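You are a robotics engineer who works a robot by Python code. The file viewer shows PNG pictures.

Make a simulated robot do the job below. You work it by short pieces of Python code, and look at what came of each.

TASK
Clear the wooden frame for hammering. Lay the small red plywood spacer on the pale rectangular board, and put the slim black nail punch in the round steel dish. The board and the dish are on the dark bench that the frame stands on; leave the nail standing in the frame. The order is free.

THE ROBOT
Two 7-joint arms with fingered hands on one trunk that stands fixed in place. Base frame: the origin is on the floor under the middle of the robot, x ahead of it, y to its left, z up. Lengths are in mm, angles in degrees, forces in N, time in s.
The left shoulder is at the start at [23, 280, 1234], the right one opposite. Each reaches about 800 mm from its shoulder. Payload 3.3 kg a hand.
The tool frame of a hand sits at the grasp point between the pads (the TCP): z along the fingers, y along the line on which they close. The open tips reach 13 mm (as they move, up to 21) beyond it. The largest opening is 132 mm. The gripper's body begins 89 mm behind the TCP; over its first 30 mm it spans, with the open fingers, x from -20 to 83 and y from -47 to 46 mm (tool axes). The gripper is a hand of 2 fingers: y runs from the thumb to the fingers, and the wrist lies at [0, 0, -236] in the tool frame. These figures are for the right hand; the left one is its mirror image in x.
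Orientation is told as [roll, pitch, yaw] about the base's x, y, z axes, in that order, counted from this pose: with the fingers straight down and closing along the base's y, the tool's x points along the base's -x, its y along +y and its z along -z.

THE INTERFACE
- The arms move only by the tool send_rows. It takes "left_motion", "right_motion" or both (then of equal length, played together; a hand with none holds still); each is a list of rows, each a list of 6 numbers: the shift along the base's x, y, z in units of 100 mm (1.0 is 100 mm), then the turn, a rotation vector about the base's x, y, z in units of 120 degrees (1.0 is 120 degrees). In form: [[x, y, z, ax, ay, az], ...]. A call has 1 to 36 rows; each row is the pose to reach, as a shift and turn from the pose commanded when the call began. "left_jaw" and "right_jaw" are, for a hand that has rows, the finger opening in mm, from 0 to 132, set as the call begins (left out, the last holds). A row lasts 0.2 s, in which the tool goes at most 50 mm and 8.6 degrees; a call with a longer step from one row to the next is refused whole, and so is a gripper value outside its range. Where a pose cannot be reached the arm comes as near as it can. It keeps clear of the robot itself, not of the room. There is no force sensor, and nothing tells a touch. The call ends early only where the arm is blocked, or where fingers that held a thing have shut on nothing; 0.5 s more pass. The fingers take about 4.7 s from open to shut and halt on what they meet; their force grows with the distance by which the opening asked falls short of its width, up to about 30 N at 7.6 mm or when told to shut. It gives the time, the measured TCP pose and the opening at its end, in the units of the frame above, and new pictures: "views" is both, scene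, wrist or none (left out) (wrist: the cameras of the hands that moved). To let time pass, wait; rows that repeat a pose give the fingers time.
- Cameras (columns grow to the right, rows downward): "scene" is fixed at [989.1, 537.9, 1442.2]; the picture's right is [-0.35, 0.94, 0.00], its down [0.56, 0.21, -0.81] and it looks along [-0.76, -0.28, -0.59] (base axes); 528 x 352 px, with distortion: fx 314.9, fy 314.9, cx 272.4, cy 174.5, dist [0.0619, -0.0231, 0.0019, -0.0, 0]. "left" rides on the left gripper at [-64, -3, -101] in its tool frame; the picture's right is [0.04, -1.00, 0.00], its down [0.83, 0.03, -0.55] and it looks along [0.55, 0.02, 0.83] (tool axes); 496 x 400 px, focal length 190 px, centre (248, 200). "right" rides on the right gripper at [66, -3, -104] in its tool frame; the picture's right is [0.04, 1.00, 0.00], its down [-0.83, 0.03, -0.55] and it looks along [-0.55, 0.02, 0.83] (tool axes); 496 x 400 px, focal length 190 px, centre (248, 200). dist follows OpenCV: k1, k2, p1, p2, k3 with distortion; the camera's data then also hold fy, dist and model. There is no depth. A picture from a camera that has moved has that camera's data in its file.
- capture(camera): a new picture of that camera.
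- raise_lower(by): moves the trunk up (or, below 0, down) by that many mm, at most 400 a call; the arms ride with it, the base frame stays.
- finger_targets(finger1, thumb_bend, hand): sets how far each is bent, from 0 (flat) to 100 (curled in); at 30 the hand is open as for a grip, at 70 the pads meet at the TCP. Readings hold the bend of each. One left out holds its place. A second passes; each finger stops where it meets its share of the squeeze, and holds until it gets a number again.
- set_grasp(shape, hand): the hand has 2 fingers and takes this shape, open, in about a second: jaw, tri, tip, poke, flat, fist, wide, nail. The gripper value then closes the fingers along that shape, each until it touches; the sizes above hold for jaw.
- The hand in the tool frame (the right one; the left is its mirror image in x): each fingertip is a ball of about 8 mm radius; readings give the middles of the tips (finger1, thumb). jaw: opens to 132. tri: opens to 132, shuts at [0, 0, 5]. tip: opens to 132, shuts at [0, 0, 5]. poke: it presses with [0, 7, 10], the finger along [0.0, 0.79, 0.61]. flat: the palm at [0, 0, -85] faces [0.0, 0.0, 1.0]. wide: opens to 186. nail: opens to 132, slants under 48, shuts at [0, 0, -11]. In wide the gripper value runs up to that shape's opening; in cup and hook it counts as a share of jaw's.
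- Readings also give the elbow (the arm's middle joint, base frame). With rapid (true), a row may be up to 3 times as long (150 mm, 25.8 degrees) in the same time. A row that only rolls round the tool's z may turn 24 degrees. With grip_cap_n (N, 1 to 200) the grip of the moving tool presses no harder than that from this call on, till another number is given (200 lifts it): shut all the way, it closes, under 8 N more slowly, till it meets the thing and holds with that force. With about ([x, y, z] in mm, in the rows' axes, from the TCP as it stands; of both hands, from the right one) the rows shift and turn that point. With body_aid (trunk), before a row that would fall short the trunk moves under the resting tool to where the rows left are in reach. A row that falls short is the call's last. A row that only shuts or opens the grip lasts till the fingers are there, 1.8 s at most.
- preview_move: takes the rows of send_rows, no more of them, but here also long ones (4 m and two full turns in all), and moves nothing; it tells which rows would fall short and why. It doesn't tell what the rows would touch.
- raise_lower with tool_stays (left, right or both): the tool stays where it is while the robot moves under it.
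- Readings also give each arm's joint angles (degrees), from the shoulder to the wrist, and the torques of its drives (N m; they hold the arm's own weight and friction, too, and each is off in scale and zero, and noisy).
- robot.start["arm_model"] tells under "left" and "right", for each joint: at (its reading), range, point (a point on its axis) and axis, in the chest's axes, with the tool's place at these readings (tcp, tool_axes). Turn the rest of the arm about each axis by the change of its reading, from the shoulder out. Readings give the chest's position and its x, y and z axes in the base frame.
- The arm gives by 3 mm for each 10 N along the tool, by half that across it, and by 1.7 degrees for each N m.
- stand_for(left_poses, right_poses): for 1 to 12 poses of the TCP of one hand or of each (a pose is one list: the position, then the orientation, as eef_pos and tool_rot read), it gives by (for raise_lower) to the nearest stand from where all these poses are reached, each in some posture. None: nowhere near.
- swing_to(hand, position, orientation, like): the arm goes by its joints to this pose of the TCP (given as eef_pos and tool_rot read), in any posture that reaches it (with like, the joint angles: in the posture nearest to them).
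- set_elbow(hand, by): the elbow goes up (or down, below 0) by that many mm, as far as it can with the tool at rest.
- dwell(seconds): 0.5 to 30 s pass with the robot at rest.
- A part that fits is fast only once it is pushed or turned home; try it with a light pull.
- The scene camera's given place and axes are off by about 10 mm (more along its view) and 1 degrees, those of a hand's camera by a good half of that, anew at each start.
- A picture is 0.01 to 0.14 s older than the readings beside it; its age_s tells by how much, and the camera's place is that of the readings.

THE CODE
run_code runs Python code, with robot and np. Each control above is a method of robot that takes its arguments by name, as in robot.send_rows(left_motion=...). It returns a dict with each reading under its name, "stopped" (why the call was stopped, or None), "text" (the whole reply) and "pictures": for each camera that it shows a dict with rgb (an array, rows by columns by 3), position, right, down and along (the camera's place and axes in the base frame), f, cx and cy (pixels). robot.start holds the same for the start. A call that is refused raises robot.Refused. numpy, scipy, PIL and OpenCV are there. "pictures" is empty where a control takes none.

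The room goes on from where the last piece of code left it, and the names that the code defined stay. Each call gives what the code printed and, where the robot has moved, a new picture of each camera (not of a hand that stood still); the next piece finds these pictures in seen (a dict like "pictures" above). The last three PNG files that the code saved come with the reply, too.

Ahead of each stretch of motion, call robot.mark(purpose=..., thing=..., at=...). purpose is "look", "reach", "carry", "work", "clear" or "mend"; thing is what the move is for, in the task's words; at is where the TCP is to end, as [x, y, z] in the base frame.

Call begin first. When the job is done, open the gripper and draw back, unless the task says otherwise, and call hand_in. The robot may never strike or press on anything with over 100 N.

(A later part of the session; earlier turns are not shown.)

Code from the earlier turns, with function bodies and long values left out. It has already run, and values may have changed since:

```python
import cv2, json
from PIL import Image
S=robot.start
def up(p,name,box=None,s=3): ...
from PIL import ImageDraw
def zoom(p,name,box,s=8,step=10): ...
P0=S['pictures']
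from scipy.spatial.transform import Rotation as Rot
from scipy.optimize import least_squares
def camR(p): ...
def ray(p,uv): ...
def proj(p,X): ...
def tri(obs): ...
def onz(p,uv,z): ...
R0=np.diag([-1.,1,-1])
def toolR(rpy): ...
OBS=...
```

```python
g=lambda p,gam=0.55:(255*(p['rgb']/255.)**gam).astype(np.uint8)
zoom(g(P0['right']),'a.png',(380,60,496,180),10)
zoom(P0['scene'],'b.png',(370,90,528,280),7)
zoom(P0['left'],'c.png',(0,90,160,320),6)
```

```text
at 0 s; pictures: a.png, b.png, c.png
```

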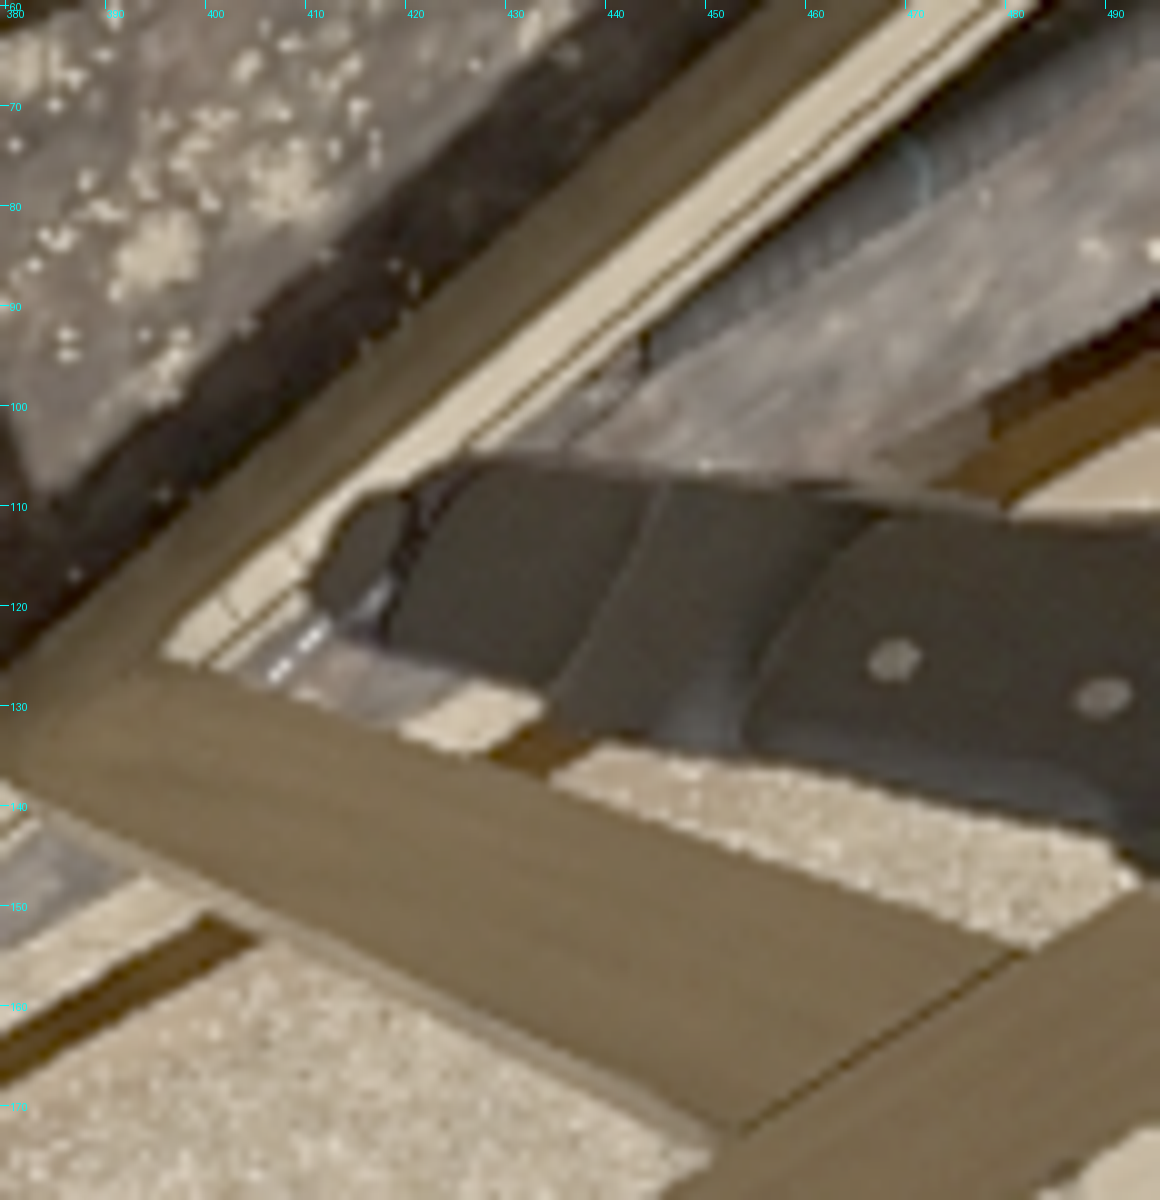

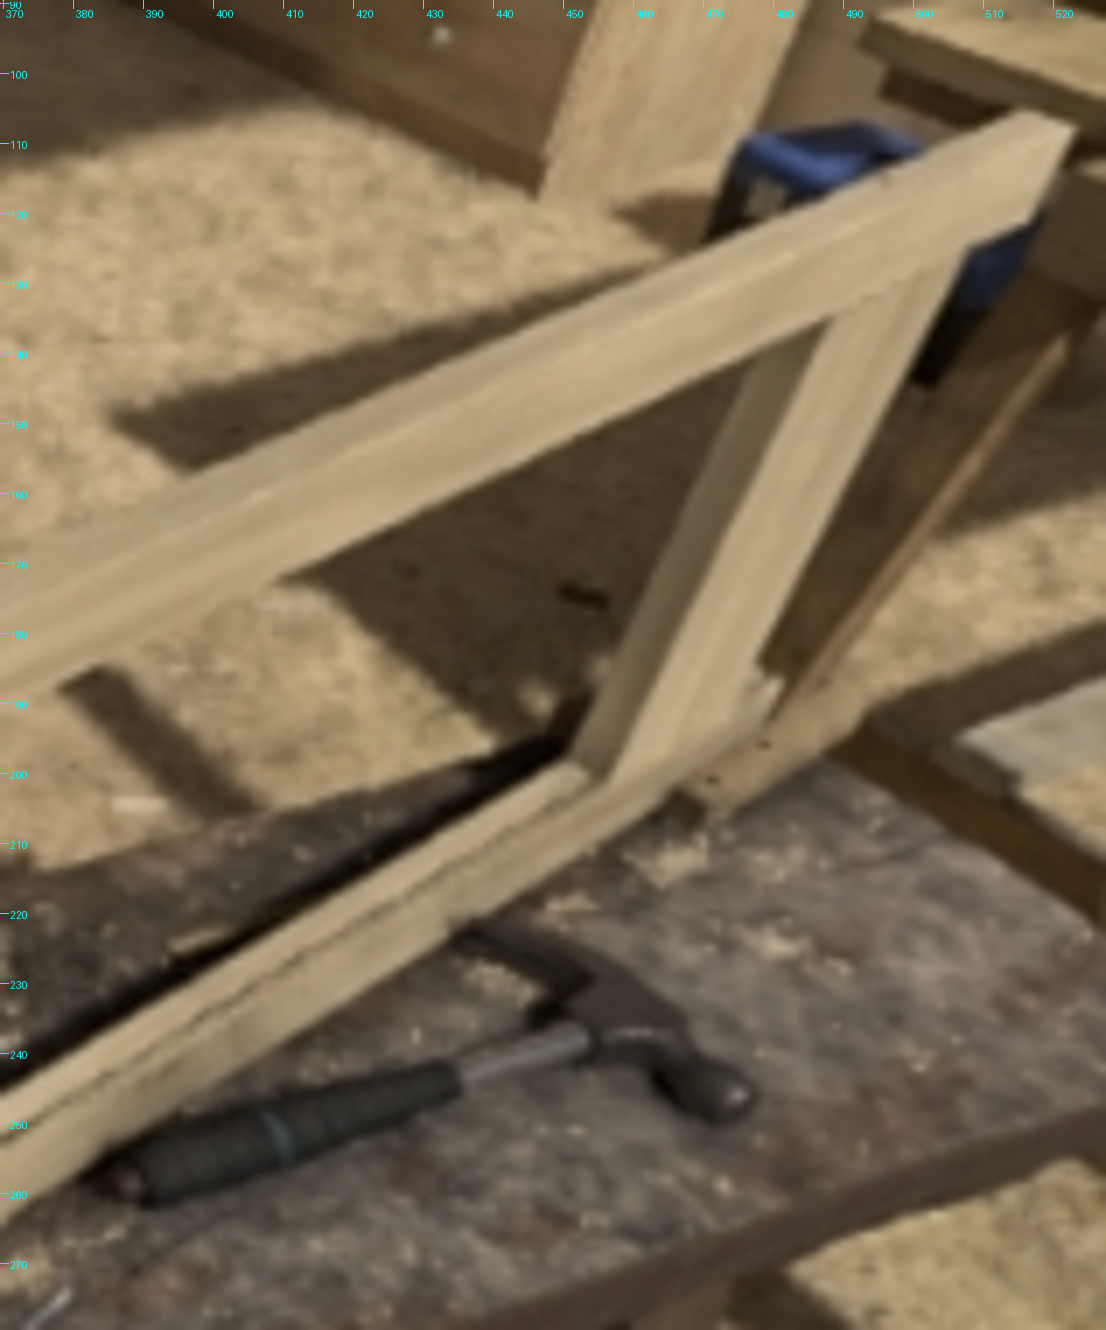

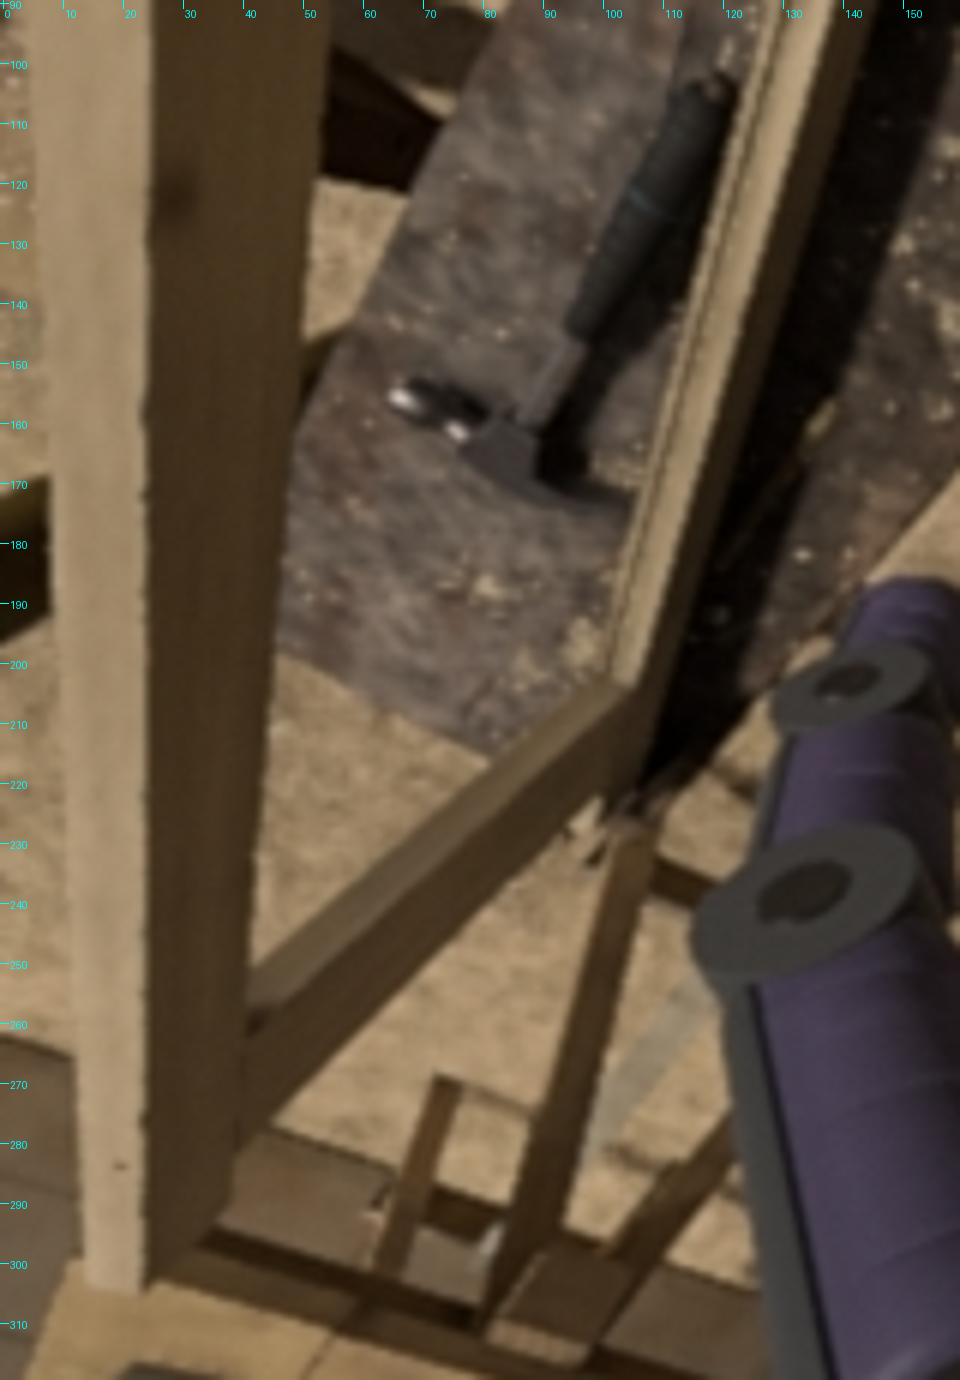

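```python
VIEWS={'scene':('scene',P0['scene']),'right':('right',P0['right']),'left':('left',P0['left'])}
OBS.update({'re_n':{'scene':(515.9,105.2),'left':(23.3,305.0)},'re_f':{'scene':(523.4,107.6),'left':(13.7,304.2)},
'knot2':{'scene':(496.1,114.9),'left':(19.5,283.8)},'hj':{'scene':(435.2,243.5),'left':(95,145.8)},
'p2b':{'scene':(450.9,198.1),'left':(104.8,204.2)},
'p1b':{'scene':(329.7,269.8),'right':(379.5,137.3),'left':(151.5,44.5)},
'p1b2':{'right':(395.5,125.2),'left':(144.3,66.2)},'p1t':{'right':(453.2,173.0),'left':(61.2,20.1)},'p1t2':{'right':(482.5,154.5),'left':(58.4,63.7)},
'sd1':{'scene':(238.4,264.7),'right':(294.2,141.7),'left':(259.3,18.9)},'sd2':{'scene':(194,284.5),'right':(266,167.3)}})
def tipw(r,h,t): return np.array(r[h+'_eef_pos'])+toolR(r[h+'_tool_rot'])@np.array(t,float)
KNOWN=[('scene',tipw(S,'left',[0,74,5]),(297.3,80.0),1),('scene',tipw(S,'left',[0,-75,5]),(243.9,72.8),1),
('scene',tipw(S,'right',[0,74,5]),(207.8,54),1),('scene',tipw(S,'right',[0,-75,5]),(156.9,47.6),1),
('left',tipw(S,'left',[0,74,5]),(151,196),2.5),('left',tipw(S,'left',[0,-75,5]),(354,186),2.5),
('right',tipw(S,'right',[0,74,5]),(351,201),2.5),('right',tipw(S,'right',[0,-75,5]),(139,192),2.5),
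('right',tipw(S,'left',[0,-75,5]),(420,116),3)]
def corr(p,e):
    q=dict(p);R=camR(p);q['position']=np.array(p['position'])+R@e[:3]
    R=R@Rot.from_rotvec(np.radians(e[3:6])).as_matrix()
    q['right'],q['down'],q['along']=R.T;return q
CAMS=['scene','left','right'];CAL={c:np.zeros(6) for c in CAMS};PTS={}
LEVEL=[['A','B','C','D'],['nail','knot','knot2','re_n','re_f'],['sd1','sd2'],['sp_nb','sp_fb']]
def bundle(verbose=True):
    names=list(OBS)
    X0=[tri([(corr(VIEWS[v][1],CAL[VIEWS[v][0]]),uv) for v,uv in OBS[n].items()])[0] for n in names]
    sig={'scene':np.array([8,8,14,.8,.8,.8]),'left':np.array([4.5,4.5,8,.5,.5,.5]),'right':np.array([4.5,4.5,8,.5,.5,.5])}
    def res(x):
        cal={c:x[6*i:6*i+6] for i,c in enumerate(CAMS)};X=dict(zip(names,x[18:].reshape(-1,3)))
        V={v:corr(p,cal[c]) for v,(c,p) in VIEWS.items()};r=[]
        for c in CAMS:r+=list(cal[c]/sig[c])
        for n in names:
            for v,uv in OBS[n].items(): r+=list((proj(V[v],X[n])-uv)/0.6)
        for v,Xk,uv,s in KNOWN:r+=list((proj(V[v],Xk)-uv)/s)
        for L in LEVEL:
            z=np.array([X[n][2] for n in L]);r+=list((z-z.mean())/0.7)
        return np.array(r)
    s=least_squares(res,np.r_[np.concatenate([CAL[c] for c in CAMS]),np.ravel(X0)],loss='soft_l1',f_scale=2)
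    C=np.sqrt(np.diag(np.linalg.inv(s.jac.T@s.jac)))
    for i,c in enumerate(CAMS): CAL[c]=s.x[6*i:6*i+6];print(c,np.round(CAL[c],2).tolist(),C[6*i:6*i+6])
    for i,n in enumerate(names):
        PTS[n]=s.x[18+3*i:21+3*i]
        if verbose:print(n,PTS[n],C[18+3*i:21+3*i],{v:(proj(cv(v),PTS[n])-uv).round(1).tolist() for v,uv in OBS[n].items()})
    if verbose:
        for v,Xk,uv,s_ in KNOWN:print(v,proj(cv(v),Xk)-uv)
    print('cost',s.cost)
def cv(v): return corr(VIEWS[v][1],CAL[VIEWS[v][0]])
bundle()
```

```text
scene [6.37, -8.81, -13.18, 0.25, 0.12, 0.06] [5.3 5.3 6.6 0.3 0.4 0.2]
left [0.36, -2.7, -17.52, -0.7, -0.26, 0.58] [1.6 1.4 1.8 0.3 0.3 0.3]
right [3.66, -2.56, -6.23, 0.07, -0.24, -0.35] [1.5 1.4 1.6 0.3 0.3 0.3]
sp_nb [ 430.3  443.4 1010.8] [2.7 2.8 2.9] {'scene': [-0.1, 0.0], 'right': [0.1, 0.0]}
sp_fb [ 447.3  483.5 1010.9] [2.9 3.1 3. ] {'scene': [0.2, -0.1], 'right': [-0.2, -0.0]}
p_head [ 381.5  457.7 1010.1] [2.6 2.9 2.9] {'scene': [0.0, -0.0], 'right': [-0.0, 0.0]}
p_tip [ 438.4  538.2 1008.9] [3.  3.4 3.3] {'scene': [-0.1, 0.1], 'right': [0.1, -0.0]}
nail [ 364.2  519.2 1005.6] [2.5 3.2 3. ] {'scene': [0.0, -0.1], 'right': [-0.2, -0.4], 'left': [-0.1, -0.0]}
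knot [ 341.6  533.6 1005.5] [2.5 3.3 3. ] {'scene': [-0.0, -0.0], 'left': [-0.0, -0.0]}
A [395.6 251.4 638.9] [3.1 2.9 6.1] {'scene': [-0.3, 0.1], 'right': [0.2, -0.1], 'left': [-0.1, 0.1]}
B [239.9 405.4 638.8] [3.6 3.6 6.1] {'scene': [0.3, -0.4], 'right': [-0.2, 0.3], 'left': [0.0, 0.0]}
C [321.4 490.7 639. ] [3.6 4.2 6.1] {'scene': [0.5, 0.1], 'right': [0.0, -0.3], 'left': [0.5, -0.3]}
D [479.1 336.1 638.9] [3.5 3.4 6.1] {'scene': [-0.1, -0.0], 'right': [0.2, -0.0]}
dish [524.4 226.9 635.7] [3.7 3.2 6.4] {'scene': [0.1, -0.0], 'right': [-0.1, 0.1]}
re_n [-242.3  961.7 1005.3] [10.3 10.   3.1] {'scene': [-0.4, 0.1], 'left': [-0.4, 0.5]}
re_f [-231.8  981.7 1005.5] [10.2 10.3  3.1] {'scene': [0.1, -0.3], 'left': [0.1, -0.2]}
knot2 [-133.1  888.9 1005.7] [8.2 8.5 3.1] {'scene': [0.1, 0.6], 'left': [0.2, 0.1]}
hj [113.8 807.1 635.1] [6.5 7.9 7.6] {'scene': [0.1, -0.1], 'left': [0.1, -0.1]}
p2b [-113.7  861.1  669.2] [9.8 9.5 7.9] {'scene': [-0.0, 0.0], 'left': [-0.0, 0.0]}
p1b [373.2 500.3 670.5] [3.5 4.1 6.1] {'scene': [-0.1, 0.1], 'right': [0.1, 0.2], 'left': [0.0, 0.1]}
p1b2 [329.6 532.6 675.9] [ 3.7  6.8 11.3] {'right': [0.1, -0.1], 'left': [0.0, -0.1]}
p1t [372.7 499.1 958.8] [2.6 4.7 5.4] {'right': [-0.1, 0.1], 'left': [-0.0, 0.1]}
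p1t2 [327.4 528.6 962.1] [2.6 5.1 5.5] {'right': [-0.1, 0.1], 'left': [-0.0, 0.1]}
sd1 [415.8 218.8 619.4] [3.1 3.  6.2] {'scene': [0.3, 0.2], 'right': [0.1, -0.0], 'left': [0.4, 0.0]}
sd2 [526.  121.6 619.3] [3.7 3.3 6.2] {'scene': [-0.1, -0.1], 'right': [0.2, 0.1]}
scene [-0.2  0.2]
scene [-0.6  0.5]
scene [-0.1 -0.6]
scene [ 0.  -0.5]
left [ 1.  -1.7]
left [-2.2 -0.6]
right [-0.5 -0. ]
right [-0.7  0.2]
right [ 6.2 -0. ]
cost 14.103346200169687
at 0 s; pictures: none, as the robot has not moved
```

```python
sc=cv('scene');rc=cv('right');lc=cv('left')
sp=[onz(sc,uv,1010.8) for uv in[(267.7,209.3),(315.3,187.2),(331.0,195.75),(277.4,221.6)]]
print('spacer',np.array(sp),np.mean(sp,0),[np.linalg.norm(sp[i]-sp[(i+1)%4]) for i in range(4)])
ang=lambda v:np.degrees(np.arctan2(v[1],v[0]))
print([ang(sp[(i+1)%4]-sp[i]) for i in range(4)])
print('punch',np.linalg.norm(PTS['p_tip']-PTS['p_head']),ang(PTS['p_tip']-PTS['p_head']))
print('rail near',[onz(sc,uv,1005.5) for uv in[(255,218.5),(269.5,214.5),(323,191),(515.9,105.2),(25.5,326.5)]])
print('rail far',[onz(sc,uv,1005.5) for uv in[(255,229.5),(340,191),(523.4,107.6),(26.5,338.5)]])
print('rail near r',[onz(rc,uv,1005.5) for uv in[(435.3,207.8),(455.5,195.3),(461.3,191.5),(485,178.5)]])
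o,d=ray(sc,(356.2,161.2));t=np.dot(PTS['nail'][:2]-o[:2],d[:2])/np.dot(d[:2],d[:2]);print('nail head',o+t*d)
print('board',[np.linalg.norm(PTS[a]-PTS[b]) for a,b in('AB','BC','CD','DA')],np.mean([PTS[a] for a in 'ABCD'],0),ang(PTS['B']-PTS['A']))
def overlay(p,name,box,curves,s=8,gam=1):
    im=Image.fromarray(g(p,gam)).crop(box);im=im.resize((im.width*s,im.height*s),Image.BICUBIC);d=ImageDraw.Draw(im)
    for c in curves:
        q=[tuple((proj(p,X)-box[:2]+.5)*s) for X in c]
        if len(q)>1:d.line(q,fill=(0,255,0))
        else:d.ellipse([q[0][0]-3,q[0][1]-3,q[0][0]+3,q[0][1]+3],outline=(0,255,255))
    im.save(name)
rimS=[(190+x/9-.5,225+y/9-.5) for x,y in[(300,362),(400,368),(480,412),(535,490),(540,560),(500,660),(440,725),(360,762),(280,772),(190,755),(120,700),(90,620),(100,520)]]
rimR=[(260+x/10-.5,80+y/10-.5) for x,y in[(155,950),(180,1030),(250,1080),(330,1092),(410,1075),(478,1032),(515,970),(533,900),(510,820)]]
f=lambda x:[np.linalg.norm(onz(p,uv,x[2])[:2]-x[:2])-x[3] for p,L in((sc,rimS),(rc,rimR)) for uv in L]
s=least_squares(f,[524,227,660,70]);print('dish rim',s.x,s.fun)
circ=lambda c,r:[np.array(c)+r*np.array([np.cos(a),np.sin(a),0]) for a in np.linspace(0,2*np.pi,50)]
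overlay(sc,'a.png',(190,245,270,320),[circ(s.x[:3],s.x[3]),circ([*s.x[:2],622],s.x[3]-3)],12)
overlay(rc,'b.png',(255,135,330,200),[circ(s.x[:3],s.x[3]),circ([*s.x[:2],622],s.x[3]-3)],12,.6)
```

```text
spacer [[ 536.8  368.3 1010.8]
 [ 430.2  443.6 1010.8]
 [ 447.7  483.1 1010.8]
 [ 563.8  399.3 1010.8]] [ 494.6  423.6 1010.8] [np.float64(130.54786727532388), np.float64(43.22625300883559), np.float64(143.21456388796184), np.float64(41.06760898808247)]
[np.float64(144.79476514644972), np.float64(66.08802195180502), np.float64(-35.81989022142864), np.float64(-131.06594029770505)]
punch 98.63926459229558 54.742353868471646
rail near [array([ 566.1,  351.7, 1005.5]), array([ 544.9,  375.4, 1005.5]), array([ 431. ,  462. , 1005.5]), array([-243.4,  962.8, 1005.5]), array([ 879.4,  127.3, 1005.5])]
rail far [array([ 594.3,  363.6, 1005.5]), array([ 417.6,  498. , 1005.5]), array([-229.3,  981. , 1005.5]), array([ 891.3,  144.6, 1005.5])]
rail near r [array([ 436.2,  457.9, 1005.5]), array([ 402.6,  481.1, 1005.5]), array([ 393. ,  487. , 1005.5]), array([ 361.6,  513.8, 1005.5])]
nail head [ 364.3  518.4 1057.8]
board [np.float64(219.0487719998385), np.float64(117.95421669084071), np.float64(220.84636574734503), np.float64(118.92888416378314)] [359.  370.9 638.9] 135.31706809672963
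dish rim [525.1 228.1 662.5  73. ] [ 1.6  0.4 -1.2 -0.5 -0.9 -0.7  1.1  0.7  0.2  0.3 -0.8 -2.6 -1.7  1.4  1.9  0.2 -0.6  0.3  1.5 -1.1 -0.   0.8]
at 0 s; pictures: a.png, b.png
```

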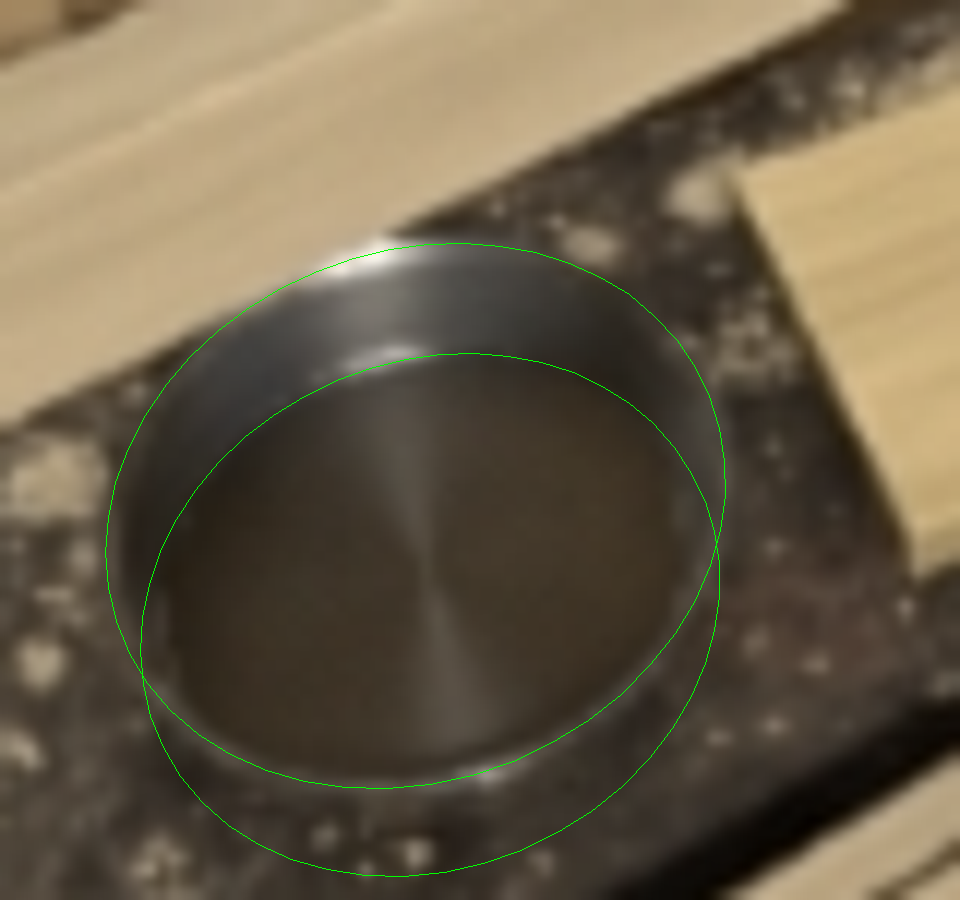

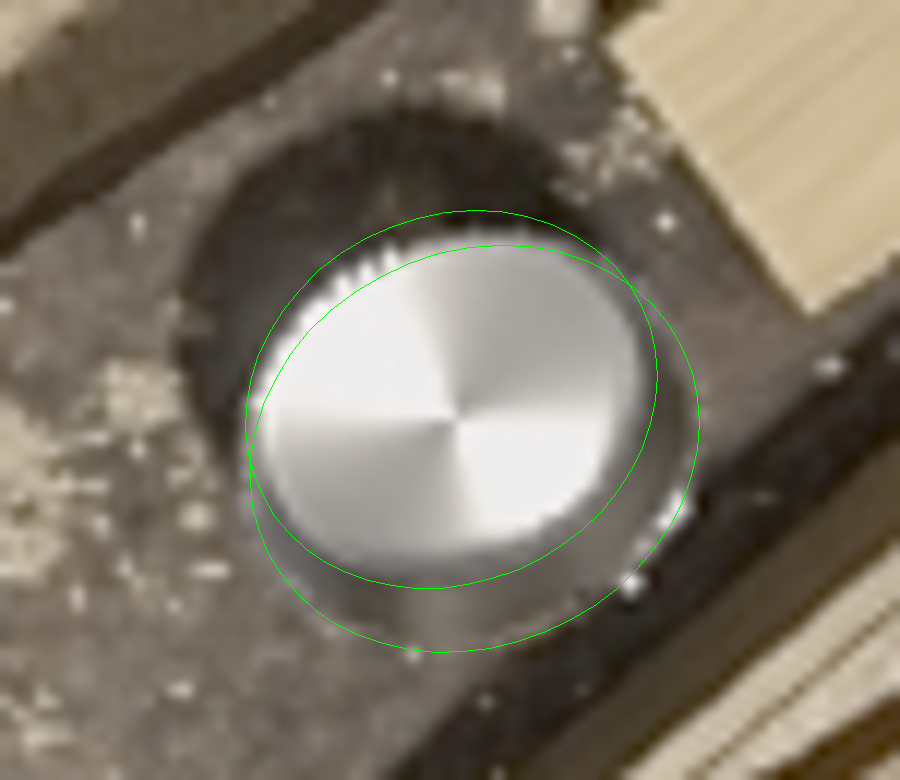

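```python
from scipy.interpolate import PchipInterpolator, CubicSpline
from scipy.spatial.transform import Slerp
CMD={'p':np.array(S['left_eef_pos'],float),'R':Rot.from_euler('xyz',S['left_tool_rot'],degrees=True)}
E=lambda rpy:Rot.from_euler('xyz',rpy,degrees=True)
def bez(ctrl,t):
    c=np.array(ctrl,float)
    while len(c)>1:c=c[:-1]*(1-t)+c[1:]*t
    return c[0]
def plan(ctrl,R1=None,v=38,w=7,n=None,rot_span=(0,1)):
    """Bezier path from the commanded pose, eased in and out; gives rows and absolute poses"""
    ctrl=[CMD['p']]+list(ctrl);R1=CMD['R'] if R1 is None else R1
    T=np.linspace(0,1,400);Pp=np.array([bez(ctrl,t) for t in T]);L=np.r_[0,np.cumsum(np.linalg.norm(np.diff(Pp,axis=0),axis=1))]
    rv=(R1*CMD['R'].inv()).as_rotvec(degrees=True)
    def ease(u,a=.3):
        return (u*u/(2*a) if u<a else (1-a-(1-u)**2/(2*a) if u>1-a else u-a/2))/(1-a)
    for N in ([n] if n else range(2,37)):
        s=np.array([ease(i/N) for i in range(N+1)])
        pos=np.array([np.interp(s*L[-1],L,Pp[:,k]) for k in range(3)]).T
        q=np.clip((s-rot_span[0])/(rot_span[1]-rot_span[0]),0,1)
        if np.linalg.norm(np.diff(pos,axis=0),axis=1).max()<=v and np.diff(q).max()*np.linalg.norm(rv)<=w:break
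    rows=[list(map(float,np.r_[(pos[i]-CMD['p'])/100,q[i]*rv/120])) for i in range(1,N+1)]
    return rows,pos[1:]
LOG=[]
def show(r):
    for k in('stopped','time','left_eef_pos','left_tool_rot','left_width','left_bend','left_fingertips','left_joint angles','left_joint torques','left_elbow','chest position'):print(k,r.get(k))
def go(rows,**kw):
    r=robot.send_rows(left_motion=rows,**kw);LOG.append(r)
    CMD['p']=CMD['p']+np.array(rows[-1][:3])*100;CMD['R']=Rot.from_rotvec(np.array(rows[-1][3:])*120,degrees=True)*CMD['R']
    show(r);print('cmd',CMD['p'],CMD['R'].as_euler('xyz',degrees=True));return r
for nm,ps in dict(sp=[[494.6,423.6,1080,0,0,-35.5],[494.6,423.6,1020,0,0,-35.5]],board=[[359,371,660,0,0,-44.7]],punch=[[400,484,1020,0,0,54.7]],punch2=[[400,484,1020,0,0,-125.3]],dish=[[525,228,640,0,0,0]],
  all=[[494.6,423.6,1060,0,0,-35.5],[359,371,660,0,0,-44.7],[400,484,1060,0,0,54.7],[525,228,640,0,0,0]],dish_lean=[[525,228,640,0,-25,0]]).items():
    print(nm,robot.stand_for(left_poses=ps)['text'])
rows,pos=plan([[470,408,1175],[494.6,423.6,1080]],E([0,0,-35.5]))
print(len(rows),robot.preview_move(left_motion=rows)['text'])
```

```text
sp by: 0.0
board by: -100.0
punch by: 0.0
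punch2 by: 0.0
dish by: -400.0
all by: None
dish_lean by: -200.0
13 left hand would fall short: row 7, 8, 9, 10, 11, 12, 13 (row 7: joint 2, 5 at its end (1 is at the shoulder); short by 20.0 mm and 2.0 degrees; another posture of the arm reaches the last pose; with body_aid the robot looks for a place from which the rows are in reach)
left fingertips at the last pose, as now bent (base frame): [[536.0, 483.0, 1077.0], [449.0, 361.0, 1077.0]]
at 0 s; pictures: scene
```

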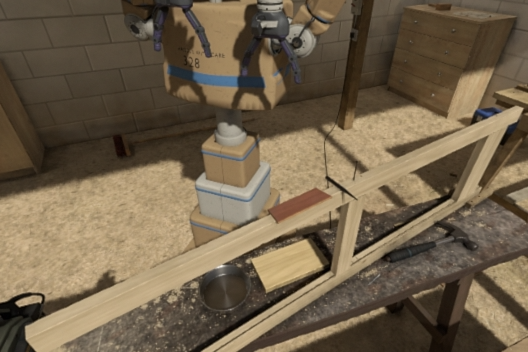

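```python
AM=S['arm_model']['left'];AT=np.array(AM['at']);RG=np.array(AM['range']);AP=np.array(AM['point']);AX=np.array(AM['axis']);AX/=np.linalg.norm(AX,axis=1)[:,None]
CH=np.array(S['chest position']);CA=np.array(S['chest axes']).T
def rod(a,t):
    K=np.array([[0,-a[2],a[1]],[a[2],0,-a[0]],[-a[1],a[0],0]]);return np.eye(3)+np.sin(t)*K+(1-np.cos(t))*K@K
def fk(q,dz=0):
    R=np.eye(3);t=np.zeros(3);pts=[]
    for i in range(7):
        pts.append(R@AP[i]+t);Ri=rod(AX[i],np.radians(q[i]-AT[i]));t=t+R@(AP[i]-Ri@AP[i]);R=R@Ri
    W=lambda x:CH+[0,0,dz]+CA@x
    return W(R@np.array(AM['tcp'])+t),CA@R@np.array(AM['tool_axes']).T,np.array([W(p) for p in pts])
q0=np.array(S['left_joint angles']);print(fk(q0))
def ik(p,rpy,qi,dz=0,reg=0.0,qr=None):
    Rt=toolR(rpy);qr=qi if qr is None else qr
    def f(q):
        P,R,_=fk(q,dz);return np.r_[P-p,5*Rot.from_matrix(R@Rt.T).as_rotvec(degrees=True),reg*(q-qr)]
    s=least_squares(f,np.clip(qi,RG[:,0]+.01,RG[:,1]-.01),bounds=(RG[:,0],RG[:,1]),max_nfev=60)
    return s.x,np.linalg.norm(s.fun[:6])
rng=np.random.default_rng(0)
marg=lambda q:np.minimum(q-RG[:,0],RG[:,1]-q).min()
def sols(p,rpy,dz=0,n=40,k=8):
    out=[]
    for i in range(n):
        q,e=ik(np.array(p,float),rpy,rng.uniform(RG[:,0],RG[:,1]),dz)
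        if e<1 and all(np.abs(q-o).max()>15 for o in out):out.append(q)
    out.sort(key=lambda q:-marg(q));print(p,rpy,dz)
    for q in out[:k]:print('  ',q,'m',round(marg(q)),'elbow',fk(q,dz)[2][3])
    return out
sols([494.6,423.6,1080],[0,0,-35.5]);sols([494.6,423.6,1020],[0,0,-35.5]);sols([400,484,1020],[0,0,54.7]);sols([359,371,660],[0,0,-44.7],-100);sols([359,371,660],[0,0,-44.7],-300);sols([525,228,640],[0,0,0],-350);
```

```text
(array([ 229. ,  257.6, 1184.8]), array([[-1.,  0.,  0.],
       [ 0.,  1.,  0.],
       [-0.,  0., -1.]]), array([[  23.6,  214.6, 1233. ],
       [  23.6,  280.7, 1233. ],
       [  28.6,  329. , 1305.7],
       [  59.6,  424. , 1485.5],
       [ 166.9,  257.8, 1456.2],
       [ 228.4,  257.3, 1421.1],
       [ 228.5,  257.4, 1366.2]]))
[494.6, 423.6, 1080] [0, 0, -35.5] 0
   [122.2  10.8 140.3  46.4  70.1  59.9 -89.1] m 7 elbow [ 276.6  353.  1361. ]
   [ 127.2    9.1  146.8   57.2   51.    62.1 -105.6] m 0 elbow [ 267.3  342.4 1382.7]
[494.6, 423.6, 1020] [0, 0, -35.5] 0
   [115.6   6.1 132.1  52.3  68.4  46.1 -93.6] m 15 elbow [ 292.7  332.7 1335.5]
   [ 111.6   24.2 -132.4   39.4  -83.9   37.6  154.6] m 0 elbow [ 286.9  381.  1311.9]
[400, 484, 1020] [0, 0, 54.7] 0
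   [125.3   2.7 123.   86.7  57.1  36.1 -35.2] m 24 elbow [ 271.6  318.2 1383.8]
   [131.4   6.2 133.7  89.5  41.3  40.6 -43. ] m 13 elbow [ 254.8  332.6 1404.7]
   [-41.5 136.5  22.1  85.7 -61.4  34.5 -94.3] m 10 elbow [ 190.6  473.3 1376.6]
   [ 128.2   51.2 -133.8   80.1  -81.    24.2 -103.2] m 3 elbow [ 193.4  494.9 1337.4]
   [-37.4 144.1   6.6  89.2 -43.6  40.  -85.5] m 3 elbow [ 193.   449.  1402.1]
   [ -53.3  128.1   49.3   79.4  -83.    22.8 -104.1] m 1 elbow [ 194.   496.6 1332.8]
   [137.5  11.8 146.1  91.7  21.   43.7 -53.2] m 1 elbow [ 234.3  356.  1421.6]
   [112.   -0.7 101.4  79.3  83.1  22.7 -23.2] m 1 elbow [ 297.7  305.  1332.6]
[359, 371, 660] [0, 0, -44.7] -100
   [  10.8    6.4    6.7   94.4   19.1 -105.8   19.2] m 9 elbow [100.9 316.4 853.1]
   [  12.7   -0.7   23.1   94.4  -19.5 -105.9   41.5] m 9 elbow [108.6 288.2 853.2]
   [  14.    13.7   -9.    90.1   54.3 -108.9   -1.6] m 6 elbow [115.  345.4 862.7]
   [ 59.   49.3 -79.8  85.7 -73.5 -19.  167.1] m 5 elbow [ 205.2  483.4 1025.7]
   [  26.1   -8.    50.8   84.2  -79.  -114.6   76.5] m 0 elbow [163.7 262.  876.9]
   [  19.3   19.4  -22.3   84.    79.5 -114.7  -16.3] m 0 elbow [136.  367.4 877.2]
   [ 46.5  46.2 -56.9  82.7 -83.8 -28.5 161.3] m 0 elbow [190.4 474.5 990.9]
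   [  59.3  -22.1   79.    82.6   83.9  -28.6 -100.8] m 0 elbow [265.1 197.1 990.5]
[359, 371, 660] [0, 0, -44.7] -300
   [ 129.7  -11.6  140.9  113.7   39.    20.5 -138.6] m 6 elbow [ 262.5  239.7 1096.9]
   [ 117.9   52.5 -121.6  110.1  -75.4   11.7 -170.1] m 2 elbow [ 205.4  497.1 1008.7]
   [ -41.2  146.5   16.2  113.8  -38.3   20.6 -160.7] m 0 elbow [ 209.7  434.7 1098.1]
   [ 113.2  -23.   114.1  111.    68.7   13.9 -131. ] m 0 elbow [ 285.4  191.  1028. ]
[525, 228, 640] [0, 0, 0] -350
   [ 104.7   -2.1 -132.    30.4  -80.    43.3 -148.9] m 4 elbow [310.1 249.4 933.6]
   [112.  -12.6 146.   48.4  62.   48.3 -37.8] m 1 elbow [300.5 232.6 964.3]
   [ 87.2 -13.7  -8.2   4.6  83.3 -97.4  21. ] m 1 elbow [306.8 207.9 892.3]
   [101.5  -5.2 139.3  19.2  83.9  48.9 -12. ] m 0 elbow [314.3 272.9 915.4]
   [ 89.1   2.    1.6   2.  -82.6 -91.5 170.6] m 0 elbow [315.4 291.5 902.1]
at 0 s; pictures: none, as the robot has not moved
```

```python
import time
from scipy.optimize import minimize
def fkJ(q,dz=0):
    R=np.eye(3);t=np.zeros(3);pts=[];ax=[]
    for i in range(7):
        pts.append(R@AP[i]+t);ax.append(R@AX[i]);Ri=rod(AX[i],np.radians(q[i]-AT[i]));t=t+R@(AP[i]-Ri@AP[i]);R=R@Ri
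    P=R@TC+t;ax=np.array(ax);pts=np.array(pts)
    J=np.vstack([CA@np.cross(ax,P-pts).T*np.pi/180,5*CA@ax.T])
    return CH+[0,0,dz]+CA@P,CA@R@TA,J,CH+[0,0,dz]+pts@CA.T
TC=np.array(AM['tcp']);TA=np.array(AM['tool_axes']).T
def ik2(p,Rt,q,dz=0,it=60):
    q=np.array(q,float)
    for i in range(it):
        P,R,J,_=fkJ(q,dz);e=np.r_[p-P,5*Rot.from_matrix(Rt@R.T).as_rotvec(degrees=True)]
        lo=q-RG[:,0];hi=RG[:,1]-q
        gq=6*(np.exp(-lo/10)-np.exp(-hi/10)) if i<it-5 else np.zeros(7)
        w=np.ones(7)
        for _ in range(3):
            Jw=J*w;Ji=Jw.T@np.linalg.inv(Jw@Jw.T+.05*np.eye(6));dq=Ji@e+(np.eye(7)-Ji@Jw)@(gq*w)
            b=((lo<.01)&(dq<0))|((hi<.01)&(dq>0))
            if not b.any():break
            w[b]=0
        dq*=min(1,8/max(np.abs(dq).max(),1e-9));q=np.clip(q+dq,RG[:,0],RG[:,1])
    return q,np.linalg.norm(e)
FAM={'A':[-40,136,22,85,-60,35,0],'Bin':[120,5,125,70,57,40,0],'Bout':[100,40,-110,70,-60,10,0],'C':[30,6,0,90,0,-90,0]}
def best(p,rpy,dz):
    out=[]
    for k,qi in FAM.items():
        b=None
        for q7 in(-110,0,110):
            q,e=ik2(np.array(p,float),toolR(rpy),qi[:6]+[q7],dz,50)
            if e<1 and (b is None or marg(q)>marg(b)):b=q
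        if b is not None:out.append(f"{k} m{marg(b):.0f} {np.round(b).astype(int).tolist()}")
    print(rpy,dz,' | '.join(out))
t0=time.time()
print('spacer')
for dz in(0,-150,150):
  for L in(0,15,30,45):
    best([494.6,423.6,1030],[0,-L,-35.5],dz)
print('board')
for dz in(0,-100,-200,-350):
  for L in(0,15,30,45):
    best([359,371,660],[0,-L,-44.7],dz)
print(time.time()-t0)
```

```text
spacer
[0, 0, -35.5] 0 Bin m13 [117, 7, 134, 52, 68, 48, -94] | Bout m4 [115, 24, -139, 43, -80, 43, 159]
[0, -15, -35.5] 0 A m1 [-60, 133, 56, 71, -69, 26, 171] | Bin m17 [123, 5, 130, 73, 64, 29, -111] | Bout m6 [115, 48, -113, 68, -77, 21, 166]
[0, -30, -35.5] 0 A m9 [-36, 136, 3, 92, -10, 30, -163] | Bin m16 [126, 11, 131, 84, 66, 15, -124] | Bout m8 [97, 65, -82, 81, -74, 10, 164]
[0, -45, -35.5] 0 A m9 [-34, 131, -11, 97, 15, 22, -163] | Bin m13 [126, 21, 134, 89, 70, 5, -137] | Bout m11 [68, 75, -56, 91, -60, 10, 161]
[0, 0, -35.5] -150 
[0, -15, -35.5] -150 Bin m4 [138, 16, 143, 53, 70, 60, -94] | Bout m0 [135, 26, -147, 44, -82, 57, 153]
[0, -30, -35.5] -150 A m5 [-40, 129, 56, 70, -75, 35, 167] | Bin m14 [144, 14, 133, 72, 70, 38, -108] | Bout m6 [138, 51, -121, 69, -77, 34, 166]
[0, -45, -35.5] -150 A m11 [-13, 131, 0, 93, -11, 39, -161] | Bin m14 [147, 19, 133, 84, 69, 25, -122] | Bout m6 [118, 69, -85, 82, -77, 20, 166]
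[0, 0, -35.5] 150 Bin m18 [95, 6, 125, 44, 66, 28, -90] | Bout m10 [92, 28, -117, 37, -74, 22, 157] | C m5 [46, 13, 5, 63, 16, -110, 26]
[0, -15, -35.5] 150 A m0 [-66, 146, 10, 77, -10, 27, -160] | Bin m19 [100, 5, 128, 66, 62, 9, -109] | Bout m13 [80, 49, -84, 62, -71, 1, 156] | C m7 [40, 8, 23, 76, 16, -108, 16]
[0, -30, -35.5] 150 A m1 [-65, 138, 3, 83, 10, 17, -161] | Bin m16 [99, 12, 130, 73, 68, -6, -122] | Bout m19 [63, 62, -66, 76, -58, 1, 153] | C m10 [40, 0, 43, 83, 15, -105, 2]
[0, -45, -35.5] 150 Bin m8 [95, 21, 136, 71, 76, -16, -134] | Bout m25 [39, 67, -48, 81, -42, 8, 147] | C m11 [46, -5, 65, 84, 13, -104, -14]
board
[0, 0, -44.7] 0 Bin m13 [69, -10, 127, 67, 45, -6, -106] | Bout m21 [49, 40, -83, 63, -57, -18, 151] | C m31 [12, 8, 16, 70, -32, -82, 60]
[0, -15, -44.7] 0 Bin m19 [66, -4, 126, 70, 53, -25, -117] | Bout m26 [41, 51, -81, 74, -38, -11, 146] | C m24 [10, 1, 39, 73, -43, -76, 48]
[0, -30, -44.7] 0 Bin m19 [59, 5, 126, 63, 65, -40, -125] | Bout m34 [30, 56, -77, 74, -19, 2, 138] | C m21 [15, -2, 65, 66, -57, -72, 37]
[0, -45, -44.7] 0 Bin m15 [47, 14, 124, 42, 69, -56, -123] | Bout m45 [15, 53, -61, 64, -11, 21, 127] | C m21 [37, -2, 95, 58, 39, -85, -78]
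[0, 0, -44.7] -100 Bin m9 [88, -14, 131, 91, 48, -4, -121] | Bout m4 [62, 50, -84, 86, -72, -17, 168] | C m9 [11, 6, 8, 95, 17, -106, 20]
[0, -15, -44.7] -100 Bin m17 [85, -5, 130, 95, 61, -19, -135] | Bout m12 [54, 63, -83, 96, -50, -14, 160] | C m13 [11, -7, 30, 100, 19, -102, -2]
[0, -30, -44.7] -100 Bin m10 [81, 8, 134, 91, 74, -27, -153] | Bout m23 [44, 71, -84, 98, -26, -4, 149] | C m10 [18, -9, 42, 95, 53, -105, -47]
[0, -45, -44.7] -100 Bin m0 [73, 24, 146, 79, 84, -25, -165] | Bout m30 [26, 73, -75, 92, -5, 10, 142] | C m8 [34, -15, 85, 92, 10, -107, -41]
[0, 0, -44.7] -200 A m4 [-62, 143, 23, 107, -37, 8, -164] | Bin m8 [107, -15, 133, 106, 49, 5, -131] | Bout m1 [107, 48, -134, 105, -57, 3, -171]
[0, -15, -44.7] -200 A m2 [-55, 138, 4, 114, -11, 1, -170] | Bin m17 [104, -6, 128, 111, 64, -8, -146] | Bout m0 [66, 69, -77, 110, -68, -10, 172]
[0, -30, -44.7] -200 A m4 [-58, 109, 17, 115, -17, -1, 168] | Bin m8 [103, 11, 133, 111, 72, -13, -164] | Bout m12 [62, 82, -86, 114, -40, -4, 160]
[0, -45, -44.7] -200 A m7 [-59, 103, 5, 111, 7, 7, 157] | Bout m22 [46, 87, -86, 111, -12, 7, 150]
[0, 0, -44.7] -350 A m7 [-38, 139, 30, 113, -57, 25, -165] | Bin m6 [133, -17, 132, 113, 50, 27, -136] | Bout m3 [134, 48, -135, 111, -70, 22, -169]
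[0, -15, -44.7] -350 A m4 [-24, 129, 13, 121, -41, 19, -168] | Bin m15 [134, -8, 127, 120, 58, 16, -148] | Bout m0 [143, 63, -141, 120, -62, 15, -172]
[0, -30, -44.7] -350 A m0 [-17, 140, -22, 126, 3, 15, -172] | Bin m10 [134, 6, 125, 124, 66, 10, -162]
[0, -45, -44.7] -350 A m8 [-27, 75, 41, 124, -65, 10, 164] | Bout m6 [98, 99, -97, 125, -47, 12, 166]
4.948427677154541
at 0 s; pictures: none, as the robot has not moved
```

```python
print('punch')
for dz in(0,-100,-200):
  for L in(0,15,30,45):
    best([400,484,1020],[0,-L,54.7],dz)
print('dish')
for yw in(0,-30,30):
 for dz in(-100,-200,-300,-400):
  for L in(0,15,30,45):
    best([525,228,640],[0,-L,yw],dz)
```

```text
punch
[0, 0, 54.7] 0 A m11 [-42, 136, 23, 85, -62, 34, -95] | Bin m25 [124, 2, 122, 86, 59, 35, -34] | Bout m6 [130, 50, -138, 81, -78, 26, -102]
[0, -15, 54.7] 0 A m13 [-37, 134, 26, 104, -64, 12, -81] | Bin m14 [130, -9, 127, 107, 39, 19, -45] | Bout m6 [134, 54, -136, 102, -78, 7, -85]
[0, -30, 54.7] 0 A m11 [-39, 136, 28, 118, -68, -7, -66] | Bin m5 [133, -18, 135, 121, 23, 0, -44] | Bout m5 [134, 51, -138, 117, -79, -10, -68]
[0, -45, 54.7] 0 A m2 [-47, 145, 30, 127, -77, -24, -43] | Bout m2 [130, 39, -144, 127, -82, -25, -44]
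[0, 0, 54.7] -100 A m1 [-33, 146, 17, 76, -71, 50, -104] | Bin m23 [138, 5, 124, 79, 61, 53, -29]
[0, -15, 54.7] -100 A m6 [-25, 141, 24, 97, -71, 27, -88] | Bin m13 [142, -10, 124, 101, 42, 36, -44] | Bout m1 [149, 45, -142, 94, -83, 22, -92]
[0, -30, 54.7] -100 A m6 [-23, 141, 27, 114, -73, 9, -73] | Bin m4 [148, -19, 133, 117, 24, 18, -49] | Bout m2 [152, 45, -142, 113, -82, 6, -75]
[0, -45, 54.7] -100 A m2 [-27, 145, 30, 127, -78, -7, -55] | Bin m0 [151, -23, 147, 129, 4, -2, -45] | Bout m1 [150, 38, -145, 127, -83, -8, -55]
[0, 0, 54.7] -200 Bin m7 [150, 15, 140, 62, 62, 80, -16]
[0, -15, 54.7] -200 Bin m15 [151, -8, 122, 87, 51, 54, -36]
[0, -30, 54.7] -200 A m0 [-15, 147, 30, 100, -81, 23, -88] | Bin m2 [155, -21, 125, 106, 33, 36, -48] | Bout m0 [163, 35, -147, 99, -84, 21, -88]
[0, -45, 54.7] -200 A m0 [-15, 147, 34, 116, -83, 7, -71] | Bin m0 [166, -23, 146, 121, 4, 18, -53] | Bout m0 [165, 33, -146, 116, -84, 7, -71]
dish
[0, 0, 0] -100 
[0, -15, 0] -100 Bin m1 [80, -22, 132, 53, 34, 6, -44] | Bout m29 [75, 11, -118, 49, -45, -3, -136] | C m23 [33, 0, -9, 58, -8, -74, 107]
[0, -30, 0] -100 Bout m30 [73, 22, -117, 71, -32, -28, -135] | C m28 [21, 5, -17, 74, -3, -62, 111]
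[0, -45, 0] -100 Bout m23 [68, 25, -124, 78, -7, -46, -144] | C m33 [13, 10, -27, 78, 9, -44, 112]
[0, 0, 0] -200 Bin m10 [86, -9, 137, 25, 60, 40, -30] | Bout m18 [66, 3, -10, 20, -62, -79, 154] | C m16 [52, -7, -11, 45, 36, -98, 67]
[0, -15, 0] -200 Bout m29 [90, 18, -117, 69, -55, -3, -127] | C m20 [34, -2, -6, 77, -6, -95, 103]
[0, -30, 0] -200 Bout m32 [87, 27, -115, 88, -47, -28, -123] | C m26 [22, 3, -12, 92, -6, -83, 108]
[0, -45, 0] -200 Bout m29 [81, 32, -118, 98, -29, -51, -132] | C m37 [15, 14, -26, 99, 6, -65, 114]
[0, 0, 0] -300 Bin m10 [102, -13, 134, 39, 70, 38, -29] | Bout m13 [103, 2, -134, 43, -67, 40, -136] | C m9 [99, 0, -127, 33, -75, 35, -145]
[0, -15, 0] -300 Bout m23 [106, 20, -119, 78, -61, 6, -120] | C m3 [41, -3, -6, 86, -1, -112, 98]
[0, -30, 0] -300 Bout m26 [103, 28, -115, 97, -58, -20, -113] | C m14 [30, 0, -10, 102, -2, -101, 102]
[0, -45, 0] -300 Bout m31 [97, 33, -114, 109, -53, -45, -112] | C m30 [23, 9, -29, 110, 45, -85, 75]
[0, 0, 0] -400 Bout m2 [115, -2, -145, 43, -68, 57, -136] | C m0 [92, -13, -20, 2, 81, -111, 22]
[0, -15, 0] -400 Bout m20 [123, 17, -127, 79, -61, 21, -117]
[0, -30, 0] -400 Bout m24 [123, 25, -123, 101, -58, -4, -106]
[0, -45, 0] -400 Bout m25 [120, 29, -122, 115, -58, -29, -99] | C m12 [32, 3, -13, 117, 0, -103, 104]
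[0, 0, -30] -100 
[0, -15, -30] -100 Bin m7 [77, -16, 127, 46, 45, 2, -71] | Bout m18 [60, 16, -66, 38, -57, -23, 154] | C m23 [35, 0, 2, 54, -23, -73, 82]
[0, -30, -30] -100 Bin m4 [79, -19, 133, 65, 39, -23, -83] | Bout m18 [47, 30, -63, 64, -40, -24, 154] | C m23 [24, 0, 11, 66, -32, -62, 81]
[0, -45, -30] -100 Bin m7 [74, -16, 134, 69, 38, -45, -88] | Bout m20 [41, 37, -73, 72, -14, -15, 152] | C m24 [16, 1, 16, 69, -39, -43, 81]
[0, 0, -30] -200 Bin m10 [86, -9, 137, 25, 60, 40, -59] | Bout m5 [90, -1, -142, 35, -53, 40, -160] | C m16 [50, -6, -10, 49, 25, -99, 46]
[0, -15, -30] -200 Bin m1 [97, -22, 134, 68, 49, 5, -82] | Bout m18 [95, 20, -129, 71, -41, 9, -153] | C m17 [36, -6, -2, 73, 27, -96, 39]
[0, -30, -30] -200 Bin m2 [98, -21, 138, 84, 48, -19, -94] | Bout m16 [93, 33, -129, 87, -25, -9, -156] | C m11 [27, -12, 24, 86, -34, -86, 73]
[0, -45, -30] -200 Bin m4 [92, -19, 137, 89, 54, -42, -105] | Bout m12 [43, 45, -60, 92, -32, -26, 160] | C m13 [22, -10, 32, 88, -60, -67, 90]
[0, 0, -30] -300 Bin m10 [102, -13, 133, 39, 70, 38, -58] | Bout m8 [105, 2, -139, 48, -60, 42, -159] | C m3 [74, -11, -20, 20, 81, -106, -5]
[0, -15, -30] -300 Bin m0 [113, -23, 137, 78, 55, 12, -85] | Bout m20 [107, 24, -123, 78, -53, 13, -152] | C m2 [43, -8, 7, 84, -8, -113, 66]
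[0, -30, -30] -300 Bin m1 [115, -22, 140, 94, 53, -10, -99] | Bout m21 [108, 36, -126, 96, -37, -4, -150] | C m10 [34, -7, 1, 97, 29, -105, 34]
[0, -45, -30] -300 A m1 [-65, 144, 29, 107, -2, -18, -151] | Bin m4 [110, -19, 139, 103, 61, -33, -113] | Bout m11 [103, 47, -128, 107, -18, -19, -161] | C m7 [31, -16, 10, 102, 63, -98, -8]
[0, 0, -30] -400 Bout m0 [117, -1, -147, 47, -63, 57, -162] | C m0 [92, -13, -20, 2, 81, -111, -8]
[0, -15, -30] -400 Bin m2 [125, -21, 137, 77, 62, 23, -82] | Bout m21 [121, 22, -125, 78, -59, 25, -151]
[0, -30, -30] -400 A m3 [-56, 144, 53, 99, -43, 7, -144] | Bin m1 [130, -22, 140, 97, 58, 2, -98] | Bout m24 [122, 37, -123, 98, -47, 6, -146]
[0, -45, -30] -400 A m10 [-52, 137, 40, 112, -22, -9, -146] | Bin m4 [128, -19, 140, 109, 63, -19, -112] | Bout m21 [117, 49, -122, 111, -34, -11, -151] | C m4 [37, -14, 12, 112, 22, -111, 34]
[0, 0, 30] -100 
[0, -15, 30] -100 Bin m0 [81, -23, 140, 50, 24, 19, -18] | Bout m25 [73, 2, -117, 34, -54, -3, -110] | C m21 [36, -2, -19, 52, 8, -76, 131]
[0, -30, 30] -100 Bout m29 [71, 6, -114, 53, -52, -31, -101] | C m27 [30, 4, -40, 63, 21, -70, 137]
[0, -45, 30] -100 Bout m28 [65, 5, -115, 57, -49, -52, -98] | C m33 [51, 14, -89, 63, -25, -68, -139]
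[0, 0, 30] -200 Bin m10 [86, -8, 137, 25, 60, 40, 1] | Bout m8 [88, -2, -139, 28, -58, 39, -106] | C m15 [54, -8, -11, 41, 44, -96, 89]
[0, -15, 30] -200 Bout m22 [93, 8, -125, 62, -59, 2, -92] | C m19 [42, -2, -29, 65, 50, -96, 95]
[0, -30, 30] -200 Bout m22 [91, 8, -124, 75, -62, -21, -80] | C m26 [36, 4, -46, 76, 57, -89, 105]
[0, -45, 30] -200 Bout m19 [41, 19, -71, 86, 30, -87, 153] | C m29 [47, 19, -61, 83, -46, -86, -143]
[0, 0, 30] -300 Bin m10 [101, -13, 132, 37, 72, 37, 3] | Bout m14 [102, 2, -133, 42, -68, 39, -107] | C m2 [77, 1, 8, 15, -82, -97, -161]
[0, -15, 30] -300 Bout m20 [108, 10, -127, 72, -63, 11, -87] | C m2 [45, 1, -19, 82, 8, -113, 128]
[0, -30, 30] -300 Bout m18 [108, 9, -127, 86, -66, -9, -73] | C m7 [41, 9, -36, 94, 11, -108, 139]
[0, -45, 30] -300 Bout m12 [106, 1, -131, 93, -72, -25, -56] | C m12 [48, 21, -64, 100, 24, -103, 151]
[0, 0, 30] -400 Bout m2 [115, -2, -145, 42, -68, 57, -107] | C m0 [92, 1, 21, 2, -81, -111, -160]
[0, -15, 30] -400 Bout m17 [122, 8, -129, 72, -67, 24, -89]
[0, -30, 30] -400 Bout m17 [124, 8, -128, 90, -67, 4, -73]
[0, -45, 30] -400 Bout m13 [124, 1, -132, 100, -71, -11, -57]
at 0 s; pictures: none, as the robot has not moved
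```

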